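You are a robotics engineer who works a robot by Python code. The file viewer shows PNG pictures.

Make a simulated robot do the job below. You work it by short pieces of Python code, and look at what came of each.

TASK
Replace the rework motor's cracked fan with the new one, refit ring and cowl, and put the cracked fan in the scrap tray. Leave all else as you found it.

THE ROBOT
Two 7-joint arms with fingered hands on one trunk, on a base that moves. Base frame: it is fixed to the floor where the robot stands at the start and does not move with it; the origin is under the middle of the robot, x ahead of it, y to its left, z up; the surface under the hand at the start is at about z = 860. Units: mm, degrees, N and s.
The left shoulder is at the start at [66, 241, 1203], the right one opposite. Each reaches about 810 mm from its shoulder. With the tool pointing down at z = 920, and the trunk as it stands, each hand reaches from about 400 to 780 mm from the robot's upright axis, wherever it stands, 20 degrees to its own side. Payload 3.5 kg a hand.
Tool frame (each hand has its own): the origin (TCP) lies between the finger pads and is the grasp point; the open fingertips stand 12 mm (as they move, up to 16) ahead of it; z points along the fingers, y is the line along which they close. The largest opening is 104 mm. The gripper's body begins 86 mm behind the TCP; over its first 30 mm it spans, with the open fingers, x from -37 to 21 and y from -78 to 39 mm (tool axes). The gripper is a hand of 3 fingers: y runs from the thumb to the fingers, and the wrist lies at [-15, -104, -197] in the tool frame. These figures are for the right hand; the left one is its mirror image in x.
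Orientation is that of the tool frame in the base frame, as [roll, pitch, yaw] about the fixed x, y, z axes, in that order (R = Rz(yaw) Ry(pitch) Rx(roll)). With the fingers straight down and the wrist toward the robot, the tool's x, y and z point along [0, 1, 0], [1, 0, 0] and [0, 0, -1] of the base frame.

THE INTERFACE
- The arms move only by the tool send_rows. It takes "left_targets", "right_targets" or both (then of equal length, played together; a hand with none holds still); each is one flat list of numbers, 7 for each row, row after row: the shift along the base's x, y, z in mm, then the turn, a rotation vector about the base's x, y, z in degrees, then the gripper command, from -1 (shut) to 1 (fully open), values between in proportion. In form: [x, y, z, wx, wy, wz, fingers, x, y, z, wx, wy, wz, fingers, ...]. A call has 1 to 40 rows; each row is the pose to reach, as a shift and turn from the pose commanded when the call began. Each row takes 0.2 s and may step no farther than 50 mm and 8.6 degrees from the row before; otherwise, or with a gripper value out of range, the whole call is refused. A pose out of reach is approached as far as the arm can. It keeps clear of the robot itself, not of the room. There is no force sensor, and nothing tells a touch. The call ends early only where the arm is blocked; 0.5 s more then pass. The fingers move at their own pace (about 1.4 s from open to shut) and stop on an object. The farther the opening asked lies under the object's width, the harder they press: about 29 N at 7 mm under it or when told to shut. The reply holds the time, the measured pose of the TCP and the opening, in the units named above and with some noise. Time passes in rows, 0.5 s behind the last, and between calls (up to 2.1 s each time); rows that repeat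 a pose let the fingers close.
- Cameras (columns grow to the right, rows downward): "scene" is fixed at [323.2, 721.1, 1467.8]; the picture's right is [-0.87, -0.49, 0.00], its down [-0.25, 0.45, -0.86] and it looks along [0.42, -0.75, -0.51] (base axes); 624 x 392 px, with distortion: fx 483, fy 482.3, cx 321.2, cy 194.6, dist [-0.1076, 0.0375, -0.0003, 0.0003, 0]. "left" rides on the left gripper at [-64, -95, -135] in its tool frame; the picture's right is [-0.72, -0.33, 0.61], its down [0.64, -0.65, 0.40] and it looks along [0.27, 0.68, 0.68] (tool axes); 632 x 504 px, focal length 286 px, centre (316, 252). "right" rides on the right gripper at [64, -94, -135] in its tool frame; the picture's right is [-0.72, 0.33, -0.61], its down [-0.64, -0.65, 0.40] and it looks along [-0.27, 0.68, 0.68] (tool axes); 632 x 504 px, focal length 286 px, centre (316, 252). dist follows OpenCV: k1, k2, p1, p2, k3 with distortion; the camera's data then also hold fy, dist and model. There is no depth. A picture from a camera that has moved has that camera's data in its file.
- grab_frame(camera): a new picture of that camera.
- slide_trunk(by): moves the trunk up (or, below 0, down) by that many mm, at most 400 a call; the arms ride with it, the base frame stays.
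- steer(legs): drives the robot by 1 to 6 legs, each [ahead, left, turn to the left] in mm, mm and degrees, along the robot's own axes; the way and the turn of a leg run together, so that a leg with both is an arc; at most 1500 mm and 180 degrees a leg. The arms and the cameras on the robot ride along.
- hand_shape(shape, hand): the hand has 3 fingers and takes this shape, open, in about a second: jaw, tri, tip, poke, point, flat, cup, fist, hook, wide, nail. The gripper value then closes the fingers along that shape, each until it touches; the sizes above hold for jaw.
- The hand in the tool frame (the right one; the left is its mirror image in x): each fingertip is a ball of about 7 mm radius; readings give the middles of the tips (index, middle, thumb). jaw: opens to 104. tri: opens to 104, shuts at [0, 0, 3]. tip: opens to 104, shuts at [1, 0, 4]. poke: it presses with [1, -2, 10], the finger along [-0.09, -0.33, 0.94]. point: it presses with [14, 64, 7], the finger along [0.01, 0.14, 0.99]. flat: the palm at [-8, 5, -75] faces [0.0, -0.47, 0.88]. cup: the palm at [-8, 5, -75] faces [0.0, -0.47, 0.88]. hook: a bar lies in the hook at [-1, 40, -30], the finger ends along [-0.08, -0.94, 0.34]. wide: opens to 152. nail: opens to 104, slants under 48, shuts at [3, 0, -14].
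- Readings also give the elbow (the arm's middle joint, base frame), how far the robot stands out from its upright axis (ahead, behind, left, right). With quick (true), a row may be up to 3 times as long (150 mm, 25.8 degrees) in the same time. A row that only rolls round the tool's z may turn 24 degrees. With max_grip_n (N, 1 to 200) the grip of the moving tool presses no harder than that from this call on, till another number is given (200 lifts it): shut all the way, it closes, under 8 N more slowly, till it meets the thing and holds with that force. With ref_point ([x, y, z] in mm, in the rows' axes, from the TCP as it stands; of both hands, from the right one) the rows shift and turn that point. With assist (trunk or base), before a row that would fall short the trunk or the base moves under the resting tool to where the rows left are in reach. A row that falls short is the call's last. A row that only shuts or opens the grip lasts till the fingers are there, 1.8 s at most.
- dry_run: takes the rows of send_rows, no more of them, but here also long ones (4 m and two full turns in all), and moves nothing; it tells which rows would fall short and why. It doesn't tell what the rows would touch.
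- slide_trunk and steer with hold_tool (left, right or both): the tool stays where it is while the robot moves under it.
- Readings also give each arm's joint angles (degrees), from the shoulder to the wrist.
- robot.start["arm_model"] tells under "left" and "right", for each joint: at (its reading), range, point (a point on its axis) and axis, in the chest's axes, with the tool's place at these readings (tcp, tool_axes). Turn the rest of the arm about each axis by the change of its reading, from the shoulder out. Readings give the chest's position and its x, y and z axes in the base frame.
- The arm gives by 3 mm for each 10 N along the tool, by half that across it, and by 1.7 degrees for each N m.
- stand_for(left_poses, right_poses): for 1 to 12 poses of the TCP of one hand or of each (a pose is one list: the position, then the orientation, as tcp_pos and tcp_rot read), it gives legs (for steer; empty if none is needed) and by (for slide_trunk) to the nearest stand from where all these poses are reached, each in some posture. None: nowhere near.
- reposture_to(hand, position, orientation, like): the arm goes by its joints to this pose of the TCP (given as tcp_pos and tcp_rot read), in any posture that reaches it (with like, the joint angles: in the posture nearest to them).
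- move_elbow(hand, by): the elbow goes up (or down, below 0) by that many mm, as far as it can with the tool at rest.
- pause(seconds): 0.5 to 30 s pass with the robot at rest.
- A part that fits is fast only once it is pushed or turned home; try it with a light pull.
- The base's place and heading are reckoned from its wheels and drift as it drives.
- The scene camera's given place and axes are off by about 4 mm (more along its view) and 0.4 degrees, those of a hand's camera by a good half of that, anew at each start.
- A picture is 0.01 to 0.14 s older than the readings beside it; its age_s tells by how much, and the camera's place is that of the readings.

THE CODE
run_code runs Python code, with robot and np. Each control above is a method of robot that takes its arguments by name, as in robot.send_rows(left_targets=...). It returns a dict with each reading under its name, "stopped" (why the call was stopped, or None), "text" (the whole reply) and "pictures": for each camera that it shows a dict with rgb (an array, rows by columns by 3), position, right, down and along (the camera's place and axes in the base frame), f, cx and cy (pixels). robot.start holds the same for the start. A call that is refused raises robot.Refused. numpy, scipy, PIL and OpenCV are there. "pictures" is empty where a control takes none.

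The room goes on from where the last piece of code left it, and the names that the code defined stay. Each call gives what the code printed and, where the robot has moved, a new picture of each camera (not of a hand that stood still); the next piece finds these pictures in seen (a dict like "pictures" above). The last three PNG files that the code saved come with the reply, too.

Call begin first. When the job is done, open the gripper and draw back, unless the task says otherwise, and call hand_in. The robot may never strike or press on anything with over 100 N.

Request:
begin()

```text
The code runs in /workdir/runs/start0.
time_s: 0.0
left_tcp_pos: [392.1, 284.5, 1188.6]
left_tcp_rot: [-180.0, 0.0, 90.1]
left_finger_gap: 103.7
left_shape: jaw
left_fingertips: [[-6.3, 58.1, 2.9], [11.0, 59.6, 4.0], [-0.2, -58.9, 1.4]]
left_joint angles: [86.3, 60.8, -30.4, 130.8, 82.9, -115.2, 56.9]
left_elbow: [226.8, 495.5, 1194.5]
right_tcp_pos: [541.7, -169.1, 1195.4]
right_tcp_rot: [-179.9, 0.0, 90.0]
right_finger_gap: 103.6
right_shape: jaw
right_fingertips: [[5.3, 57.1, 2.8], [-11.0, 59.1, 4.2], [0.3, -59.8, 1.4]]
right_joint angles: [92.8, 28.4, -45.0, 99.2, 55.0, -113.3, 48.6]
right_elbow: [340.4, -364.4, 1200.8]
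trunk travel left (down, up): [-300.0, 454.0]
robot x, y, heading: [0.7, -1.2, 0.0]
stands out: [617.0, 240.0, 573.0, 442.0]
chest position: [46.4, 0.1, 1206.0]
chest axes: [[0.9919, 0.0, -0.1273], [0.0, 1.0, 0.0], [0.1273, 0.0, 0.9919]]
at 0 s; pictures: scene, right, left
```

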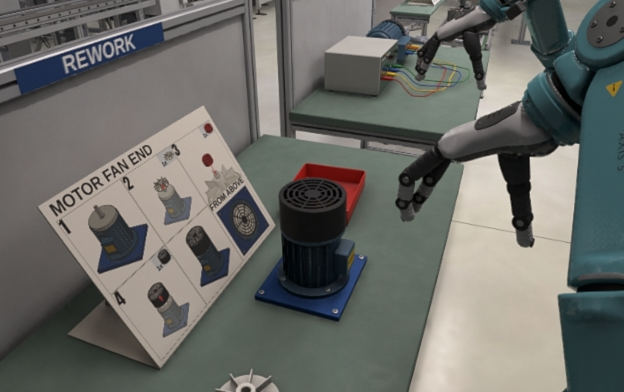

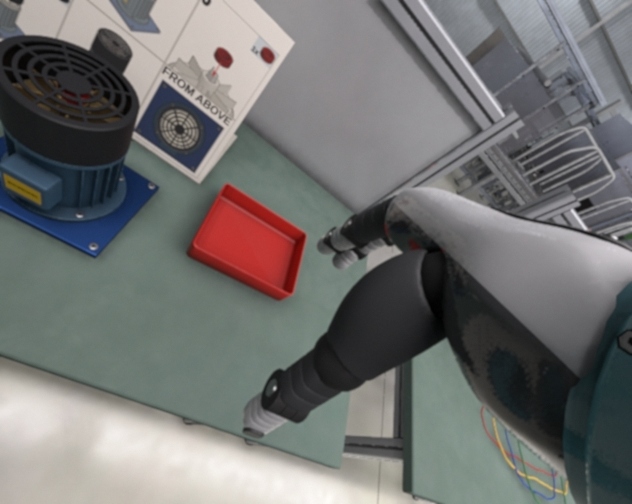

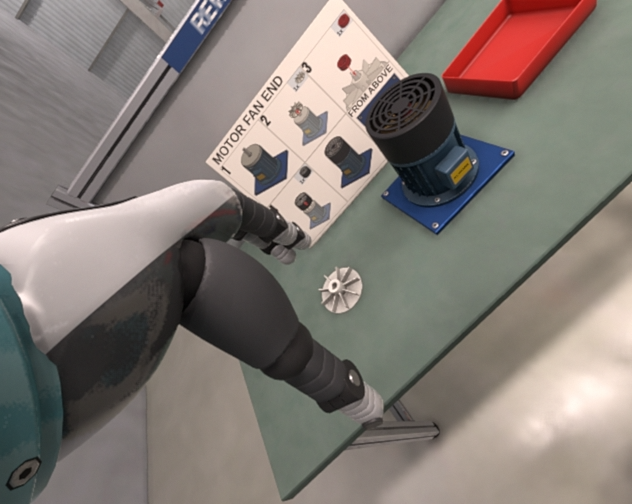

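```python
from PIL import Image
import cv2, json
print(robot.start.keys())
P=robot.start['pictures']
for k,v in P.items():
    print(k,{a:b for a,b in v.items() if a!='rgb'})
def save(img,name,box=None,s=3):
    im=Image.fromarray(img)
    if box: im=im.crop(box)
    im=im.resize((int(im.width*s),int(im.height*s)),Image.LANCZOS)
    im.save(name)
save(P['scene']['rgb'],'a.png',(20,90,400,392),3.5)
save(P['left']['rgb'],'b.png',(190,0,530,330),3.5)
save(P['right']['rgb'],'c.png',(0,0,330,310),3.5)
print(robot.start['arm_model'])
```

```text
dict_keys(['stopped', 'text', 'time_s', 'left_tcp_pos', 'left_tcp_rot', 'left_finger_gap', 'left_shape', 'left_fingertips', 'left_joint angles', 'left_elbow', 'right_tcp_pos', 'right_tcp_rot', 'right_finger_gap', 'right_shape', 'right_fingertips', 'right_joint angles', 'right_elbow', 'trunk travel left (down, up)', 'robot x, y, heading', 'stands out', 'chest position', 'chest axes', 'pictures', 'arm_model'])
scene {'position': array([ 323.2,  721.1, 1467.8]), 'right': array([-0.8691, -0.4946,  0.    ]), 'down': array([-0.2539,  0.4463, -0.8581]), 'along': array([ 0.4244, -0.7458, -0.5135]), 'f': 483.0, 'cx': 321.2, 'cy': 194.6, 'fy': 482.3, 'dist': array([-0.1076,  0.0375, -0.0003,  0.0003,  0.    ]), 'model': 'radial', 'age_s': 0.072}
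right {'position': array([ 447.4, -106.6, 1331. ]), 'right': array([ 0.3253, -0.7192,  0.6139]), 'down': array([-0.6535, -0.6403, -0.4038]), 'along': array([ 0.6835, -0.2698, -0.6783]), 'f': 285.7, 'cx': 316.0, 'cy': 252.0, 'age_s': 0.08}
left {'position': array([ 297.7,  220.7, 1324.9]), 'right': array([-0.3263, -0.721 , -0.6113]), 'down': array([-0.6542,  0.6391, -0.4046]), 'along': array([ 0.6824,  0.2678, -0.6802]), 'f': 285.7, 'cx': 316.0, 'cy': 252.0, 'age_s': 0.071}
{'left': {'at': [86.33, 60.77, -30.45, 130.84, 82.89, -115.17, 56.86], 'range': [[-66.0, 170.0], [-23.0, 147.0], [-147.0, 147.0], [2.0, 144.0], [-164.0, 164.0], [-115.0, 115.0], [-172.0, 172.0]], 'point': [[20.0, 173.5, 0.0], [20.0, 240.5, 0.0], [64.1, 319.5, -2.8], [181.3, 496.6, 14.5], [206.3, 443.4, 87.3], [217.0, 299.9, 210.3], [255.4, 299.9, 171.0]], 'axis': [[0.0, -1.0, 0.0], [0.064, 0.0, 0.9979], [-0.4874, -0.8726, 0.0313], [0.7183, -0.421, -0.5539], [-0.0569, 0.7579, -0.6498], [-0.5991, -0.5466, -0.585], [-0.6986, -0.0001, 0.7155]], 'slides': [False, False, False, False, False, False, False], 'tcp': [345.7, 284.8, 28.0], 'tool_axes': [[0.0, 1.0, 0.0001], [0.9919, 0.0, 0.1273], [0.1273, 0.0001, -0.9919]]}, 'right': {'at': [92.78, 28.44, -44.96, 99.15, 55.0, -113.32, 48.63], 'range': [[-66.0, 170.0], [-23.0, 147.0], [-147.0, 147.0], [2.0, 144.0], [-164.0, 164.0], [-115.0, 115.0], [-172.0, 172.0]], 'point': [[20.0, -173.5, 0.0], [20.0, -240.5, 0.0], [99.5, -283.6, 3.9], [293.6, -366.3, 33.6], [334.0, -315.5, 101.1], [363.9, -185.1, 235.0], [402.3, -185.1, 195.6]], 'axis': [[0.0, -1.0, 0.0], [0.0485, 0.0, -0.9988], [0.8783, -0.4762, 0.0426], [-0.3708, -0.6222, 0.6895], [0.1583, 0.6892, 0.707], [0.537, -0.661, 0.5241], [0.6982, -0.0004, -0.7159]], 'slides': [False, False, False, False, False, False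, False], 'tcp': [492.5, -170.0, 52.6], 'tool_axes': [[0.0004, 1.0, -0.0002], [0.9919, -0.0004, 0.1268], [0.1268, -0.0002, -0.9919]]}}
at 0 s; pictures: a.png, b.png, c.png
```

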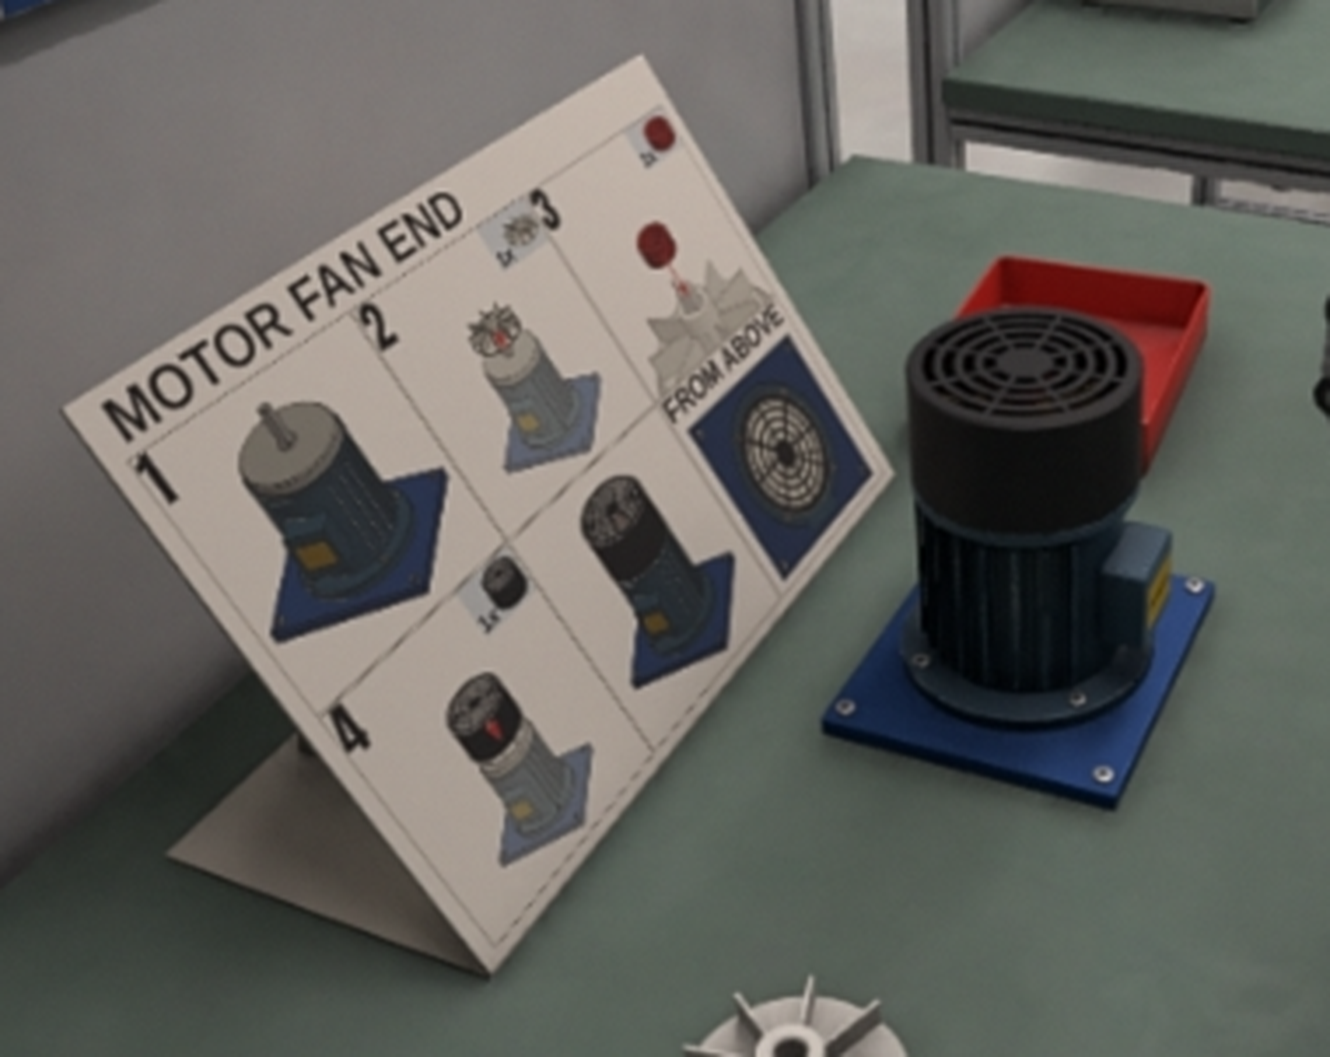

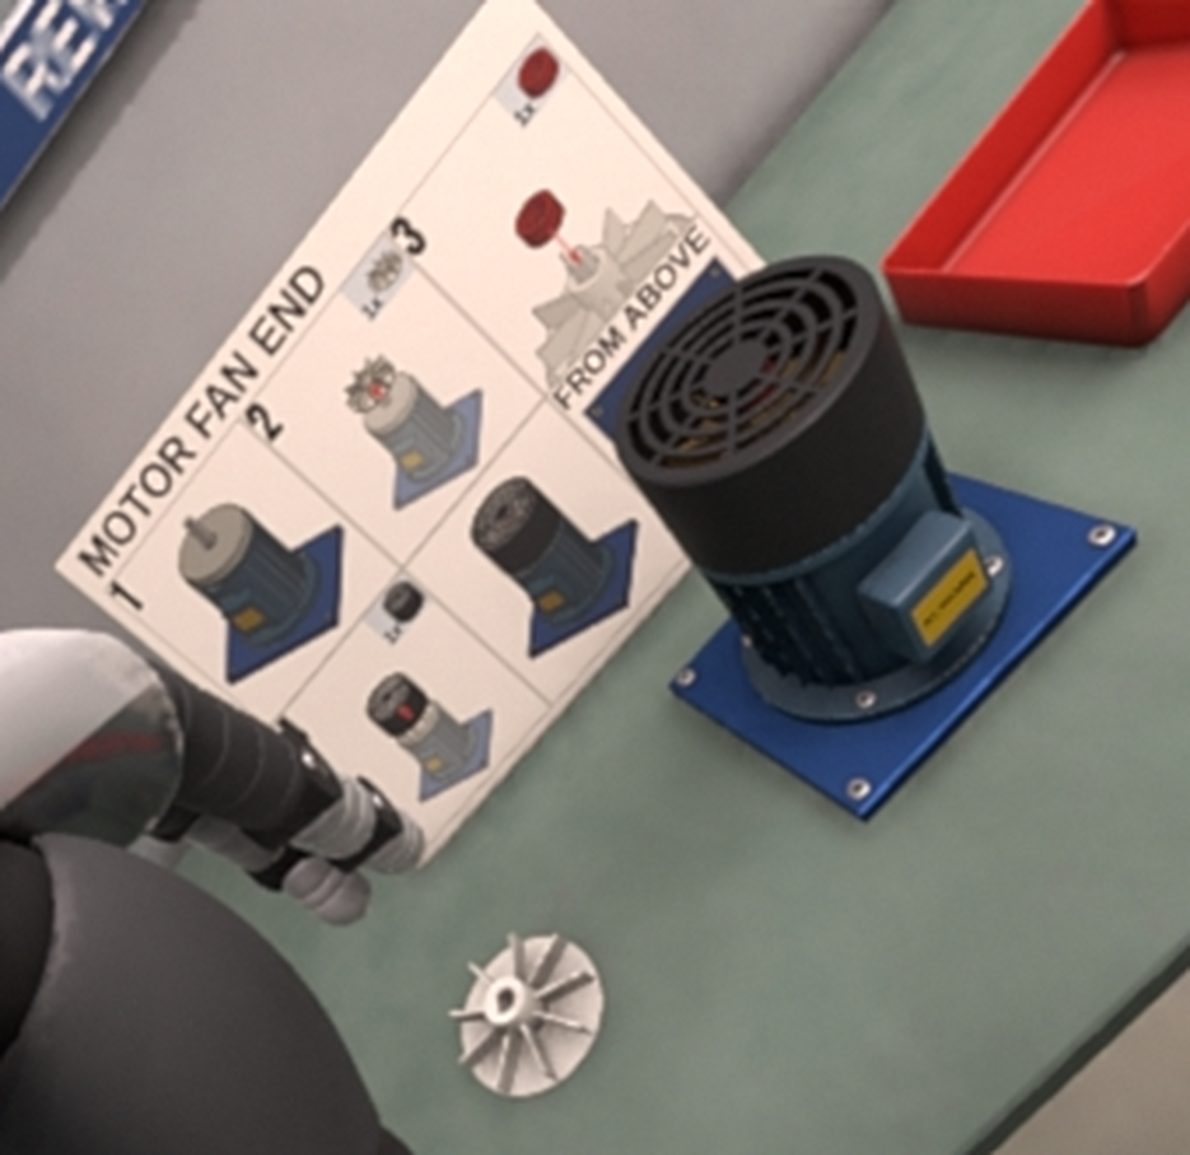

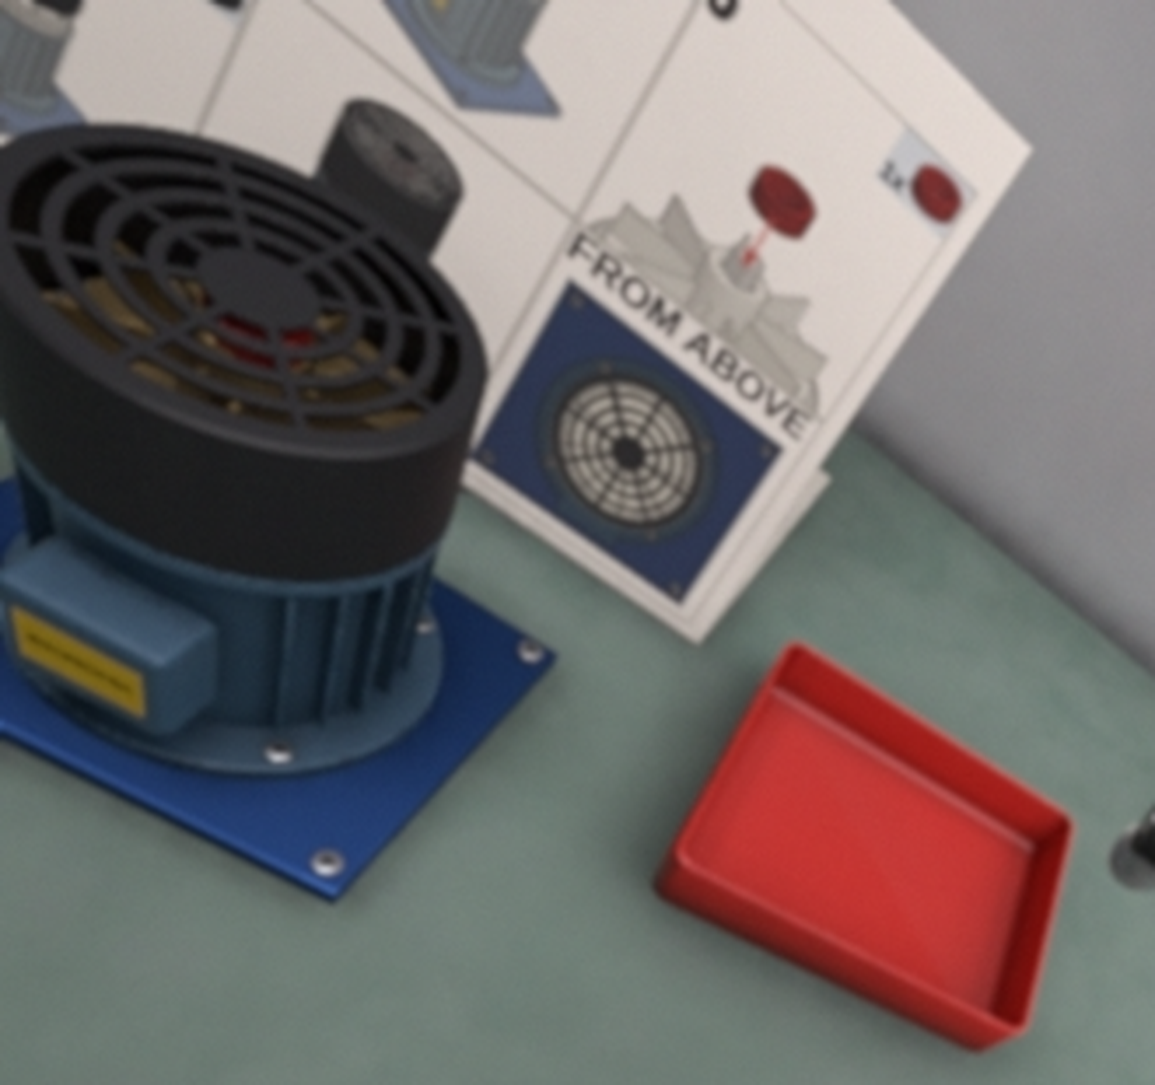

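```python
from scipy.spatial.transform import Rotation as Ro
from scipy.optimize import least_squares
np.set_printoptions(precision=2,suppress=True,linewidth=150)
def ray(c,u,v):
    fx=c['f']; fy=c.get('fy',fx)
    x=(u-c['cx'])/fx; y=(v-c['cy'])/fy
    if 'dist' in c and c['dist'] is not None:
        K=np.array([[fx,0,c['cx']],[0,fy,c['cy']],[0,0,1.]])
        x,y=cv2.undistortPoints(np.array([[[u,v]]],float),K,np.array(c['dist'],float))[0,0]
    d=x*np.array(c['right'])+y*np.array(c['down'])+np.array(c['along'])
    return np.array(c['position'],float),d/np.linalg.norm(d)
def onz(c,u,v,z):
    o,d=ray(c,u,v); return o+d*(z-o[2])/d[2]
def proj(c,p):
    p=np.atleast_2d(np.array(p,float))-c['position']
    x=p@c['right']/(p@c['along']); y=p@c['down']/(p@c['along'])
    if 'dist' in c and c['dist'] is not None:
        k1,k2,p1,p2,k3=c['dist']; r2=x*x+y*y; f=1+k1*r2+k2*r2**2+k3*r2**3
        x,y=x*f+2*p1*x*y+p2*(r2+2*x*x), y*f+p1*(r2+2*y*y)+2*p2*x*y
    return np.stack([c['f']*x+c['cx'],c.get('fy',c['f'])*y+c['cy']],1)
def tri(*obs):
    A=np.zeros((3,3));b=np.zeros(3);R=[]
    for c,u,v in obs:
        o,d=ray(c,u,v);M=np.eye(3)-np.outer(d,d);A+=M;b+=M@o;R.append((o,M))
    p=np.linalg.solve(A,b)
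    return p,np.array([np.linalg.norm(M@(p-o)) for o,M in R])
S,L,R_=P['scene'],P['left'],P['right']
def s(x,y):return (S,20+x/3.5-.5,90+y/3.5-.5)
def l(x,y):return (L,190+x/3.5-.5,y/3.5-.5)
def r(x,y):return (R_,x/3.5-.5,y/3.5-.5)
print('cowl top',tri(s(1026,360),l(738,368),r(258,287)))
print('bolt near right',tri(s(1194,585),l(1102,535),r(327,862)))
print('bolt near left',tri(s(1103,773),l(858,790)))
print('bolt far left',tri(s(845,707),l(685,678)))
print('fan hub',tri(s(790,1048),l(505,998)))
print('board top right',tri(s(643,55),r(1032,150)))
print('board bot right',tri(s(895,475),r(700,643)))
print('board top left',tri(s(62,408),l(55,568)))
print('board bot left',tri(s(490,977),l(420,868)))
print('tray', tri(s(1000,258),r(1072,822)), tri(s(1208,282),r(1025,1030)), tri(l(885,268),r(795,645)),tri(l(1140,285),r(680,858)))
for u,v in [(412,385),(462,165)]: print(onz(S,u,v,860))
```

```text
cowl top (array([ 686.76,  107.45, 1047.15]), array([2.59, 3.77, 2.91]))
bolt near right (array([630.67,  16.21, 867.71]), array([3.24, 4.84, 4.13]))
bolt near left (array([608.57, 174.06, 864.14]), array([1.58, 1.58]))
bolt far left (array([749.77, 197.77, 864.67]), array([2.77, 2.77]))
fan hub (array([636.86, 392.74, 880.43]), array([1.88, 1.88]))
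board top right (array([1005.52,   18.52, 1119.01]), array([1.79, 1.79]))
board bot right (array([854.78,  -4.44, 852.86]), array([0.07, 0.07]))
board top left (array([ 938.26,  439.69, 1123.49]), array([2.46, 2.46]))
board bot left (array([791.8 , 416.06, 854.32]), array([3.65, 3.65]))
tray (array([ 918.59, -241.69,  885.97]), array([1.26, 1.26])) (array([ 762.72, -276.76,  890.42]), array([1.4, 1.4])) (array([858.04, -45.84, 904.01]), array([2.74, 2.74])) (array([707.82, -80.68, 903.29]), array([2.3, 2.3]))
[433.14 253.65 860.  ]
[ 566.7  -492.12  860.  ]
at 0 s; pictures: none, as the robot has not moved
```

```python
ST={'last':robot.start}
def Rm(rpy): return Ro.from_euler('xyz',rpy,degrees=True).as_matrix()
def rpy(R): return Ro.from_matrix(R).as_euler('xyz',degrees=True)
def Rz(a): return Ro.from_euler('z',a,degrees=True).as_matrix()
def Ry(a): return Ro.from_euler('y',a,degrees=True).as_matrix()
def Rx(a): return Ro.from_euler('x',a,degrees=True).as_matrix()
RD=np.array([[0,1,0],[1,0,0],[0,0,-1.]])
def meas(h,r=None):
    r=r or ST['last']; return np.array(r[h+'_tcp_pos'],float),Rm(r[h+'_tcp_rot'])
CMD={h:[*meas(h),1.0] for h in('left','right')}
def sync(h):
    p,R=meas(h); CMD[h][0]=p; CMD[h][1]=R
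def rows_for(h,wps,step=30,astep=6):
    p0,R0,g0=CMD[h]; p,R,g=p0,R0,g0; rows=[]
    for w in wps:
        p1=np.array(w[0],float) if w[0] is not None else p
        R1=w[1] if len(w)>1 and w[1] is not None else R
        g1=w[2] if len(w)>2 and w[2] is not None else g
        st=w[3] if len(w)>3 else step
        rv=Ro.from_matrix(R1@R.T).as_rotvec()
        n=max(1,int(np.ceil(max(np.linalg.norm(p1-p)/st,np.degrees(np.linalg.norm(rv))/astep)-1e-6)))
        for i in range(1,n+1):
            t=i/n; Ri=Ro.from_rotvec(rv*t).as_matrix()@R
            rows.append((p+(p1-p)*t,Ri,g1))
        p,R,g=p1,R1,g1
    return rows
def flat(h,rows):
    p0,R0,_=CMD[h]; o=[]
    for p,R,g in rows: o+=[*(p-p0),*Ro.from_matrix(R@R0.T).as_rotvec(degrees=True),g]
    return [float(x) for x in o]
def rep(h,r=None):
    r=r or ST['last']; p,R=meas(h,r)
    print(h,'t',r['time_s'],'pos',p,'err',p-CMD[h][0],'rerr',Ro.from_matrix(R@CMD[h][1].T).as_rotvec(degrees=True),'gap',r[h+'_finger_gap'],'stop',r['stopped'])
def go(h,*wps,step=30,astep=6,quiet=False,**kw):
    rows=rows_for(h,wps,step,astep)
    for i in range(0,len(rows),40):
        ch=rows[i:i+40]
        r=robot.send_rows(**{h+'_targets':flat(h,ch)},**kw); ST['last']=r
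        CMD[h]=[ch[-1][0],ch[-1][1],ch[-1][2]]
        if r['stopped']:
            rep(h); print(r['text']); sync(h); return r
    if not quiet: rep(h)
    return r
def dry(h,*wps):
    rows=rows_for(h,wps,1e4,170)
    r=robot.dry_run(**{h+'_targets':flat(h,rows)}); print(r['text']); return r
def grab(c):
    r=robot.grab_frame(camera=c); 
    if 'left_tcp_pos' in r: ST['last']=r
    return r['pictures'][c]
dry('left',([600,380,1100],RD),([600,400,950],RD))
r_=go('left',([520,380,1120],RD))
print(r_['text']); print(r_['pictures'].keys())
```

```text
every row is in reach
left fingertips at the last pose, as now bent (base frame): [[658.0, 394.0, 948.0], [659.0, 411.0, 947.0], [541.0, 400.0, 949.0]]
left t 1.8 pos [ 521.3  380.2 1120.1] err [1.3 0.2 0.1] rerr [-0.1  0.1 -0. ] gap 103.7 stop None
time_s: 1.8
left_tcp_pos: [521.3, 380.2, 1120.1]
left_tcp_rot: [-179.9, 0.1, 90.0]
left_finger_gap: 103.7
left_shape: jaw
left_fingertips: [[-6.3, 58.1, 2.9], [11.0, 59.6, 4.0], [-0.2, -58.9, 1.4]]
left_joint angles: [77.4, 66.2, -41.8, 104.6, 69.4, -89.2, 29.4]
left_elbow: [206.3, 508.8, 1178.1]
right_tcp_pos: [541.5, -169.3, 1195.5]
right_tcp_rot: [-179.9, 0.0, 90.0]
right_finger_gap: 103.6
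right_shape: jaw
right_fingertips: [[5.3, 57.1, 2.8], [-11.0, 59.1, 4.2], [0.3, -59.8, 1.4]]
right_joint angles: [92.9, 28.4, -44.9, 99.1, 55.0, -113.4, 48.6]
right_elbow: [340.4, -364.4, 1200.8]
left joints allow a turn about the tool's z of: [100.0, -140.0]
trunk travel left (down, up): [-300.0, 454.0]
robot x, y, heading: [0.7, -1.2, 0.0]
stands out: [617.0, 240.0, 582.0, 442.0]
chest position: [45.3, 0.1, 1205.4]
chest axes: [[0.9918, 0.0, -0.1276], [0.0, 1.0, 0.0001], [0.1276, -0.0001, 0.9918]]
dict_keys([])
at 2 s; pictures: scene, left
```

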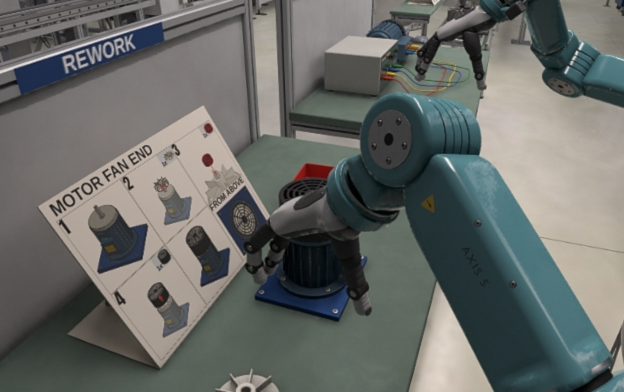

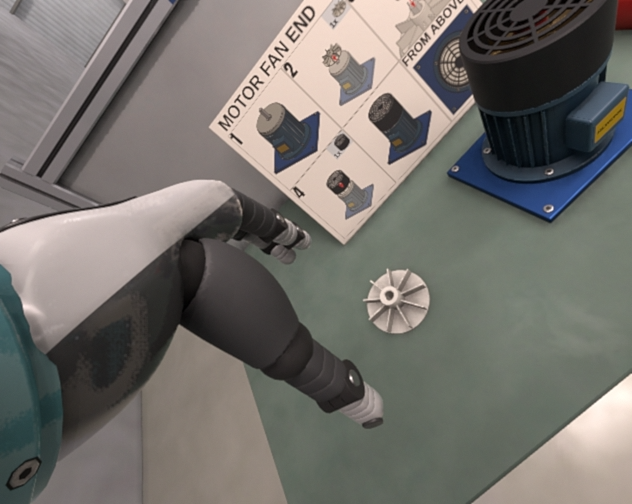

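```python
V={}
V['L0']=P['left'];V['R0']=P['right'];V['S0']=P['scene']
V['L1']=seen['left']
go('left',([620,420,1020],RD),([630,420,950],RD))
V['L2']=grab('left')
print(proj(V['L2'],[637,393,880]))
u,v=proj(V['L2'],[637,393,870])[0]
save(V['L2']['rgb'],'a.png',(int(u-80),int(v-80),int(u+80),int(v+80)),6);print(int(u-80),int(v-80))
```

```text
left t 3.8 pos [629.5 420.7 950.7] err [-0.5  0.7  0.7] rerr [-0.   0.   0.1] gap 103.7 stop None
[[404.42 303.38]]
329 226
at 4 s; pictures: scene, left, a.png
```

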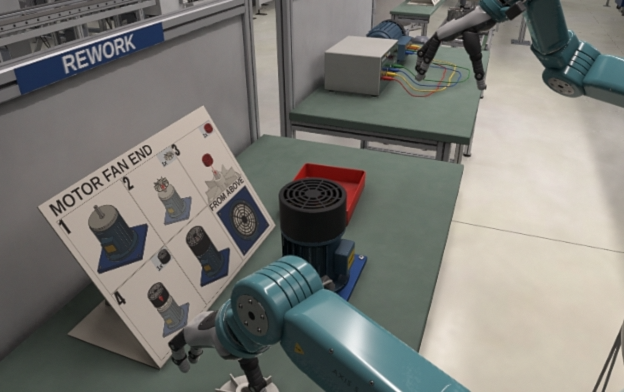

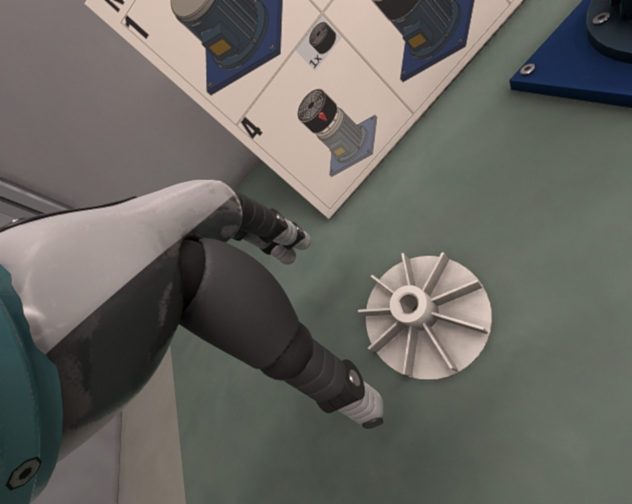

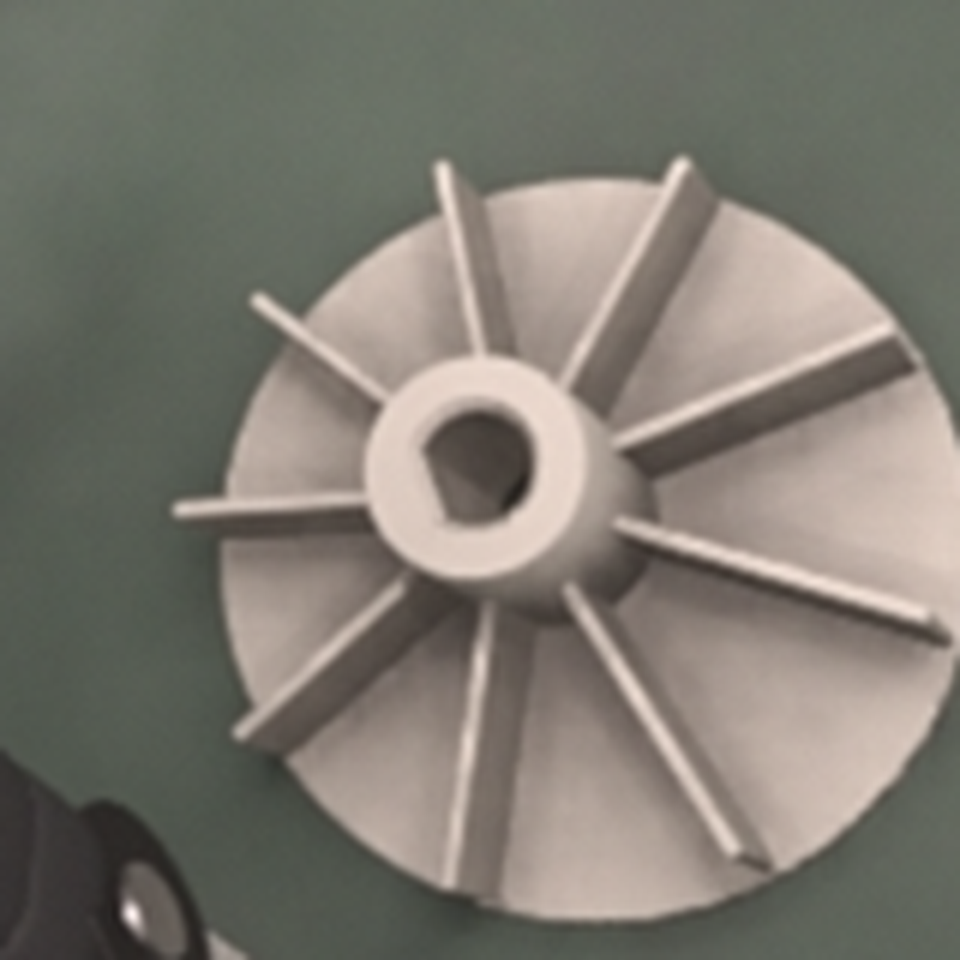

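```python
def snap(h,name):
    c=grab(h); c=dict(c); c['tcp'],c['Rt']=meas(h); c['hand']=h; V[name]=c; return c
for k,(p,R) in {'L0':meas('left',robot.start)}.items():
    V[k]=dict(V[k]);V[k]['tcp'],V[k]['Rt']=p,R
snap('left','L2')
def crop(c,p,half=80,s=5):
    u,v=proj(c,p)[0]; b=(int(u-half),int(v-half),int(u-half)+2*half,int(v-half)+2*half)
    im=Image.fromarray(c['rgb']).crop(b).resize((2*half*s,2*half*s),Image.BICUBIC)
    return im,b[:2]
go('left',([630,400,950],Rz(-60)@RD))
snap('left','L3')
go('left',([630,400,950],RD),([620,420,950],Rz(45)@RD))
snap('left','L4')
for k,n in (('L3','a.png'),('L4','b.png')):
    im,b=crop(V[k],[635,393,868],90,5); im.save(n); print(k,b)
print(ST['last']['text'])
```

```text
left t 6.3 pos [630.6 399.9 951.5] err [ 0.6 -0.1  1.5] rerr [-0.07 -0.27  2.6 ] gap 103.7 stop None
left t 10.4 pos [619.8 420.8 950.9] err [-0.2  0.8  0.9] rerr [-0.21 -0.08  2.9 ] gap 103.7 stop None
L3 (291, 235)
L4 (335, 234)
time_s: 10.4
left_tcp_pos: [619.8, 420.8, 950.9]
left_tcp_rot: [-179.9, 0.2, 137.9]
left_finger_gap: 103.7
left_shape: jaw
left_fingertips: [[-6.3, 58.1, 2.9], [11.0, 59.6, 4.0], [-0.2, -58.9, 1.4]]
left_joint angles: [66.6, 44.1, -48.6, 77.4, 29.9, -88.3, 67.0]
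left_elbow: [274.3, 435.1, 1102.5]
right_tcp_pos: [541.7, -169.3, 1195.3]
right_tcp_rot: [-179.9, 0.0, 90.0]
right_finger_gap: 103.6
right_shape: jaw
right_fingertips: [[5.3, 57.1, 2.8], [-11.0, 59.1, 4.2], [0.3, -59.8, 1.4]]
right_joint angles: [92.8, 28.4, -45.0, 99.1, 55.0, -113.4, 48.6]
right_elbow: [338.6, -367.9, 1201.6]
left joints allow a turn about the tool's z of: [100.0, -60.0]
trunk travel left (down, up): [-300.0, 454.0]
robot x, y, heading: [0.7, -1.2, 0.0]
stands out: [674.0, 240.0, 509.0, 442.0]
chest position: [45.9, -0.4, 1203.8]
chest axes: [[0.9918, 0.0, -0.1276], [0.0, 1.0, 0.0001], [0.1276, -0.0001, 0.9918]]
at 10 s; pictures: scene, left, a.png, b.png
```

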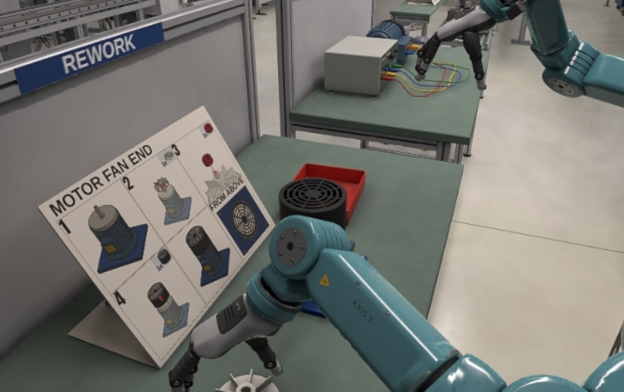

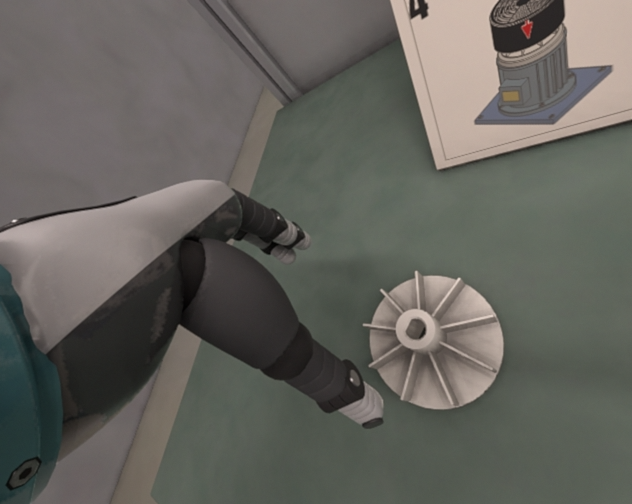

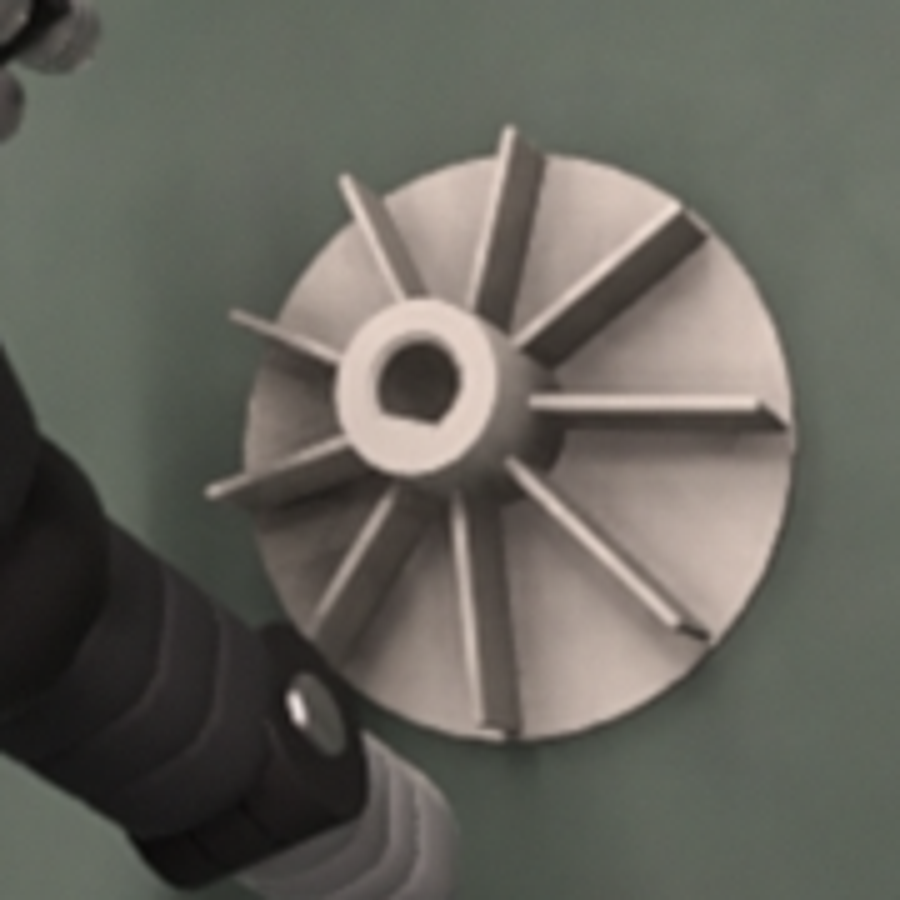

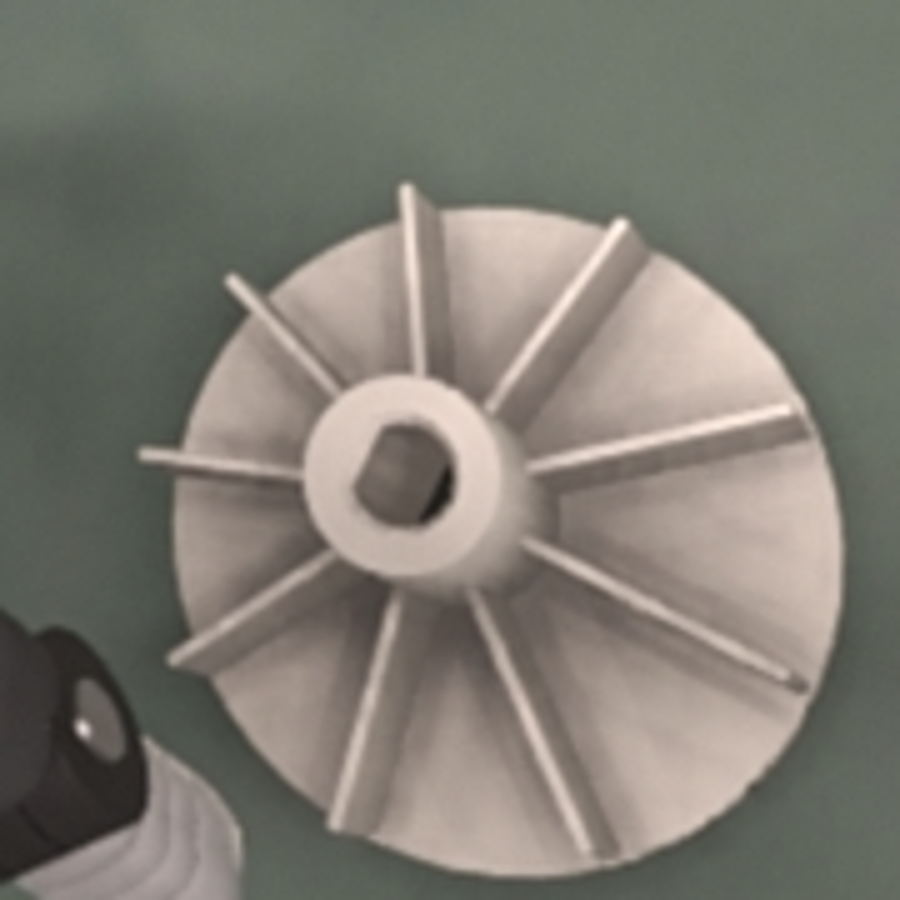

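```python
r_=robot.pause(seconds=0.5); ST['last']=r_; rep('left')
for k in ('L2','L3','L4'):
    c=V[k]; print(k, c['tcp'], rpy(c['Rt']), c['Rt'].T@(c['position']-c['tcp']), c['Rt'].T@c['along'], c['Rt'].T@c['right'],c['age_s'])
def px(b,s,x,y): return (b[0]+x/s-.5,b[1]+y/s-.5)
o2=lambda x,y:(V['L2'],*px((329,226),6,x,y))
o3=lambda x,y:(V['L3'],*px((291,235),5,x,y))
o4=lambda x,y:(V['L4'],*px((335,234),5,x,y))
print('hub',tri(o2(476,466),o3(416,385),o4(403,476)))
t2=[(441,163),(683,160),(890,326),(930,617),(738,855),(450,885),(237,738),(177,511),(254,297)]
t3=[(510,128),(680,206),(760,403),(680,625),(482,724),(313,630),(209,493),(232,315),(344,177)]
t4=[(406,186),(622,222),(790,410),(790,675),(587,853),(335,826),(170,661),(141,455),(230,277)]
for nm,o,t in(('2',o2,t2),('3',o3,t3),('4',o4,t4)):
    q=np.array([onz(*o(*x),872) for x in t]); m=q.mean(0)
    print(nm,m,np.degrees(np.arctan2(*(q-m)[:,1::-1].T)),np.linalg.norm(q-m,axis=1))
```

```text
left t 10.9 pos [619.8 420.9 950.9] err [-0.2  0.9  0.9] rerr [-0.14 -0.    2.6 ] gap 103.7 stop None
L2 [629.5 420.7 950.7] [180.    0.   90.1] [ -62.84  -94.21 -134.9 ] [0.27 0.68 0.68] [-0.72 -0.33  0.61] 0.085
L3 [630.6 399.9 951.5] [179.8  -0.2  32.6] [ -63.67  -96.34 -135.96] [0.27 0.68 0.68] [-0.72 -0.33  0.61] 0.087
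L4 [619.8 420.8 950.9] [-179.9    0.2  137.9] [ -63.18  -94.39 -135.02] [0.27 0.68 0.68] [-0.72 -0.33  0.61] 0.067
hub (array([627.42, 388.49, 895.78]), array([0.45, 0.5 , 0.63]))
2 [634.3  390.47 872.  ] [ -23.2   -63.06 -103.36 -143.54  176.94  137.2    96.91   56.91   16.7 ] [49.34 49.04 48.86 49.37 49.32 48.7  49.27 49.11 49.61]
3 [634.09 384.47 872.  ] [-102.75 -144.13  175.73  136.13   96.73   56.76   16.7   -22.52  -62.65] [48.83 48.6  49.19 49.76 49.72 44.4  49.99 49.82 49.35]
4 [628.59 394.08 872.  ] [  16.97  -23.02  -63.64 -102.89 -143.09  177.09  136.73   97.12   56.65] [48.92 48.59 48.6  49.17 48.97 48.37 48.92 48.95 49.16]
at 11 s; pictures: scene
```

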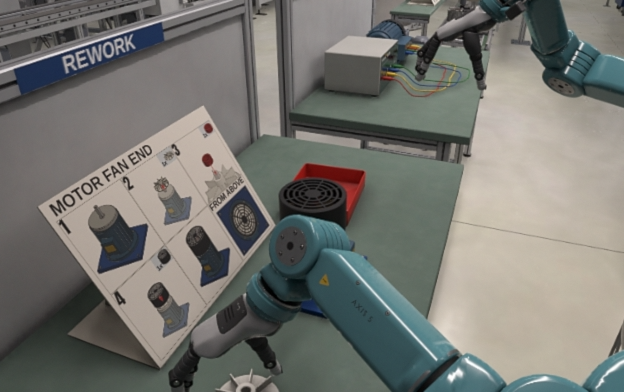

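```python
for i in range(5):
    c=snap('left','tmp'); print(c['tcp'], rpy(c['Rt']), c['position'], c['Rt'].T@(c['position']-c['tcp']), np.round(c['along'],4).tolist())
def mv(h,*wps,**kw):
    sync(h); return go(h,*wps,**kw)
def tilt(a,b=0,yaw=0): # a>0: fingers lean forward (+x of yawed frame); b: about x
    return Rz(yaw)@Rx(b)@Ry(-a)@RD
r_=mv('left',([610,420,950],tilt(25,0,0)))
robot.pause(seconds=0.5)
snap('left','L5')
r_=mv('left',([625,410,940],tilt(0,-22,0)))
robot.pause(seconds=0.5)
snap('left','L6')
for k,n in (('L5','a.png'),('L6','b.png')):
    im,b=crop(V[k],[630,390,878],100,5); im.save(n); print(k,b)
    c=V[k];print(c['Rt'].T@(c['position']-c['tcp']))
```

```text
[619.8 420.9 950.9] [-179.9    0.1  137.6] [ 603.   308.8 1086.2] [ -63.42  -94.34 -135.03] [0.2612, 0.6848, -0.6803]
[619.8 420.9 950.9] [-179.9    0.1  137.6] [ 603.   308.8 1086.2] [ -63.42  -94.34 -135.03] [0.2612, 0.6848, -0.6803]
[619.8 420.9 950.9] [-179.9    0.1  137.6] [ 603.   308.8 1086.2] [ -63.42  -94.34 -135.03] [0.2612, 0.6848, -0.6803]
[619.8 420.9 950.9] [-179.9    0.1  137.6] [ 603.   308.8 1086.2] [ -63.42  -94.34 -135.03] [0.2612, 0.6848, -0.6803]
[619.8 420.9 950.9] [-179.9    0.1  137.6] [ 603.   308.8 1086.2] [ -63.42  -94.34 -135.03] [0.2612, 0.6848, -0.6803]
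left t 13.2 pos [611.  421.3 950.9] err [1.  1.3 0.9] rerr [ 0.1 -0.2  0.2] gap 103.7 stop None
left t 15.2 pos [625.2 408.8 938.4] err [ 0.2 -1.2 -1.6] rerr [-0.3  0.  -0.4] gap 103.7 stop None
L5 (325, 225)
[ -63.66  -93.78 -135.21]
L6 (265, 229)
[ -65.17  -96.54 -135.51]
at 16 s; pictures: scene, left, a.png, b.png
```

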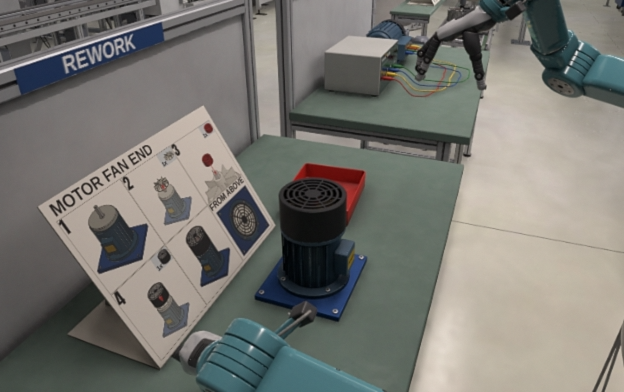

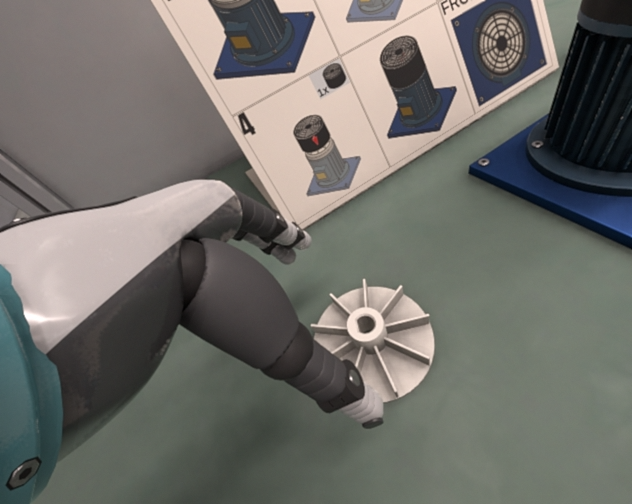

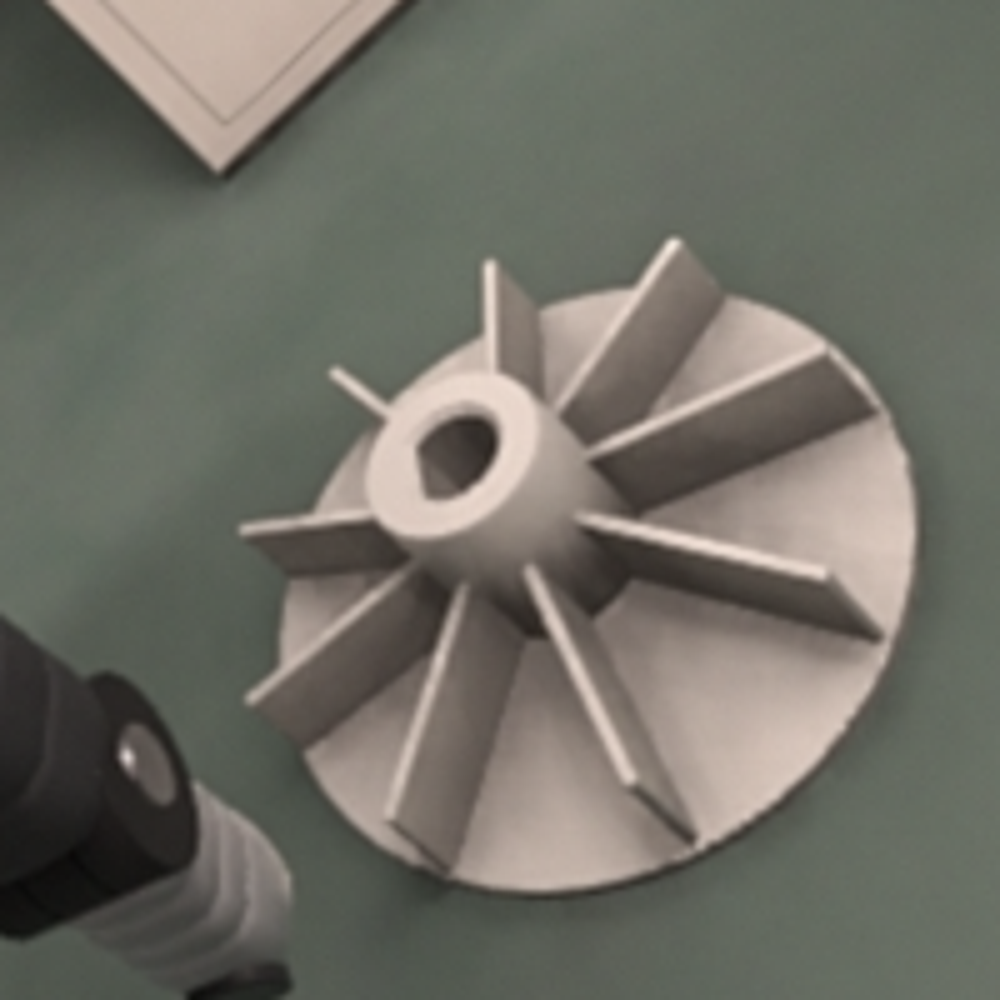

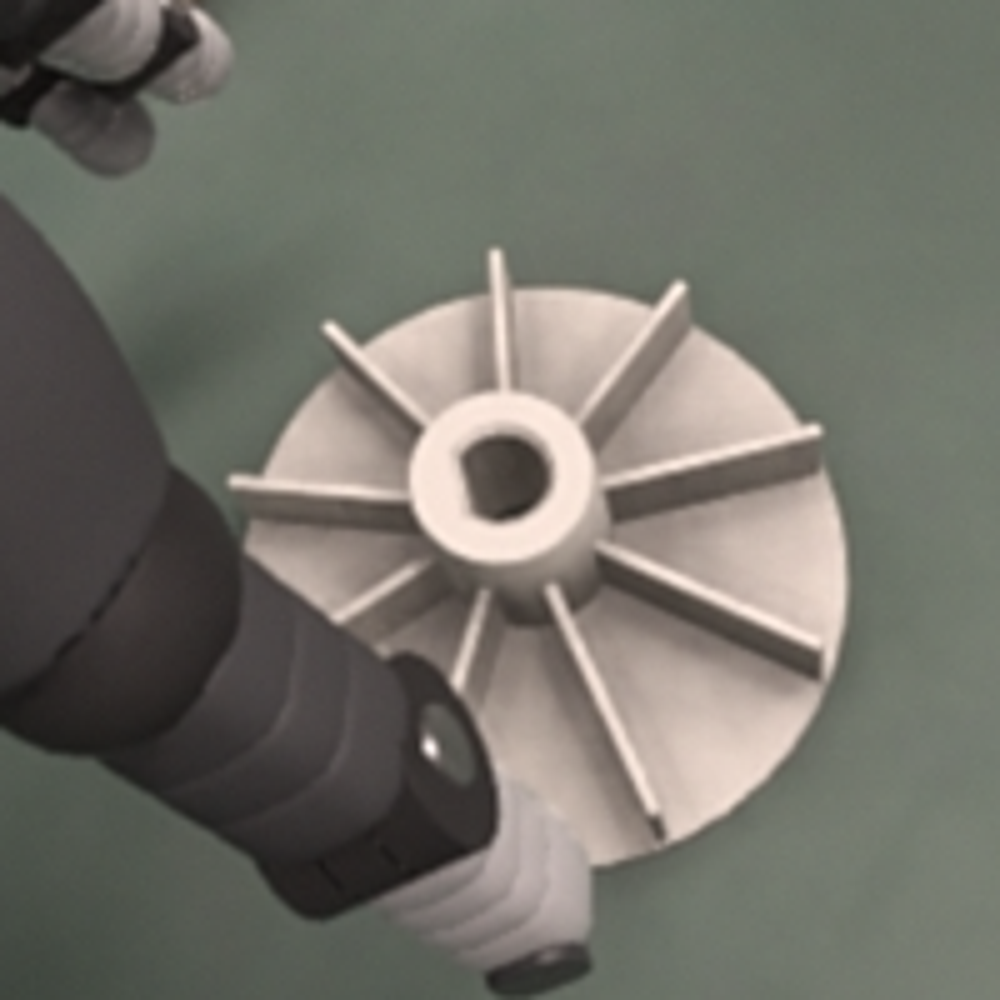

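```python
def camR(c): return np.stack([c['right'],c['down'],c['along']],1)
def snap(h,name,wait=True):
    if wait: ST['last']=robot.pause(seconds=0.5)
    c=dict(robot.grab_frame(camera=h)['pictures'][h]); c['hand']=h
    if h!='scene': c['tcp'],c['Rt']=meas(h)
    V[name]=c; return c
ms=[]
for i in range(4):
    c=snap('left','tmp'); ms.append((c['Rt'].T@(c['position']-c['tcp']),c['Rt'].T@camR(c))); print(c['tcp'],ms[-1][0],np.round(ms[-1][1][:,2],4).tolist())
o5=lambda x,y:(V['L5'],*px((325,225),5,x,y))
o6=lambda x,y:(V['L6'],*px((265,229),5,x,y))
t5=[(490,261),(674,241),(825,348),(825,571),(629,780),(393,818),(250,699),(243,529),(333,371)]
t6=[(496,251),(682,285),(820,430),(820,654),(655,816),None,None,(231,482),(327,325)]
t3[5]=None
# blade index: angle = 16.8+40k ; k for first entry of each list
OBS=[]
for o,t,k0,hub in((o2,t2,-1,(476,466)),(o3,t3,-3,(416,385)),(o4,t4,0,(403,476)),(o5,t5,-1,(454,455)),(o6,t6,-1,(503,477))):
    for i,x in enumerate(t):
        if x: OBS.append((o(*x),(k0-i)%9))
    OBS.append((o(*hub),'h'))
def corr(c,x):
    c=dict(c); Rc=camR(c); c['position']=c['position']+Rc@x[:3]
    Rc=Rc@Ro.from_rotvec(x[3:6],degrees=True).as_matrix()
    c['right'],c['down'],c['along']=Rc.T; return c
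def res(x):
    o=[]
    cx,cy,zb,zh,rb,a0=x[6:12]
    for (c,u,v),k in OBS:
        p=[cx,cy,zh] if k=='h' else [cx+rb*np.cos(np.radians(a0+40*k)),cy+rb*np.sin(np.radians(a0+40*k)),zb]
        o+=list((proj(corr(c,x),p)[0]-[u,v])/0.4)
    return np.r_[o,x[:3]/2.0,x[3:6]/0.25]
f=least_squares(res,[0]*6+[628,389,882,896,47,17]); print(f.x, np.sqrt(np.mean(f.fun[:-6]**2))*.4)
print(np.sqrt(np.diag(np.linalg.inv(f.jac.T@f.jac))))
print((f.fun[:-6]*.4).reshape(-1,2).T)
```

```text
[624.4 409.9 938.7] [ -65.48  -95.4  -135.3 ] [0.2676, 0.6851, 0.6777]
[624.4 410.  938.7] [ -65.25  -95.39 -135.41] [0.2665, 0.6851, 0.6781]
[624.4 409.9 938.8] [ -65.35  -95.4  -135.24] [0.2676, 0.6851, 0.6777]
[624.4 409.9 938.7] [ -65.48  -95.4  -135.3 ] [0.2676, 0.6851, 0.6777]
[ -0.02  -0.61  -5.34   0.26   0.72   0.98 627.44 387.48 878.44 888.99  48.22  15.51] 0.665715316341501
[0.61 0.6  0.92 0.14 0.14 0.12 0.11 0.14 0.36 0.4  0.25 0.14]
[[-0.25 -0.06 -0.01 -0.69 -0.72 -0.79 -0.15 -0.28 -0.02 -0.51  0.08 -0.53 -0.59 -0.61 -0.32  0.53  0.43  0.1   0.45  0.25  0.69  0.62 -0.4  -0.02
  -0.43  0.07  0.04  0.02 -0.23  0.44  0.78  0.43  0.65  1.31 -0.12  0.85  0.72  0.76  0.44 -0.29 -0.24 -0.61 -0.16 -0.46 -0.23 -0.06 -0.81]
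 [ 1.19  1.23  1.36  1.31  1.45  1.82  0.88  0.83  1.22  1.45  0.11 -0.43 -0.43 -0.58 -0.42  0.03 -0.15  0.15 -0.02 -0.41 -0.44 -0.56  0.37  0.01
   0.52 -0.17 -0.65 -0.13 -0.32 -0.54 -1.04 -1.19 -0.18  0.   -0.27  0.08 -0.29 -0.62 -0.34  0.04 -0.32 -0.43 -2.25 -1.1  -0.35 -0.02 -0.37]]
at 18 s; pictures: scene
```

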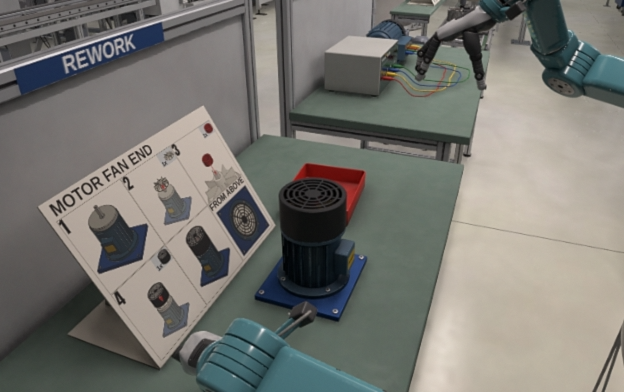

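```python
mv('left',([620,400,1050],RD),([700,330,1100],tilt(15,0,0)))
snap('left','L7')
save(V['L7']['rgb'],'a.png',(180,0,560,300),3.5)
mv('left',([640,260,1130],RD),([650,170,1130],RD))
snap('left','L8')
```

```text
left t 19.8 pos [ 698.2  328.7 1100.3] err [-1.8 -1.3  0.3] rerr [-0.   0.2  0.2] gap 103.7 stop None
left t 22.4 pos [ 651.   168.1 1130.5] err [ 1.  -1.9  0.5] rerr [ 0.2  0.2 -0.1] gap 103.7 stop None
at 23 s; pictures: scene, left, a.png
```

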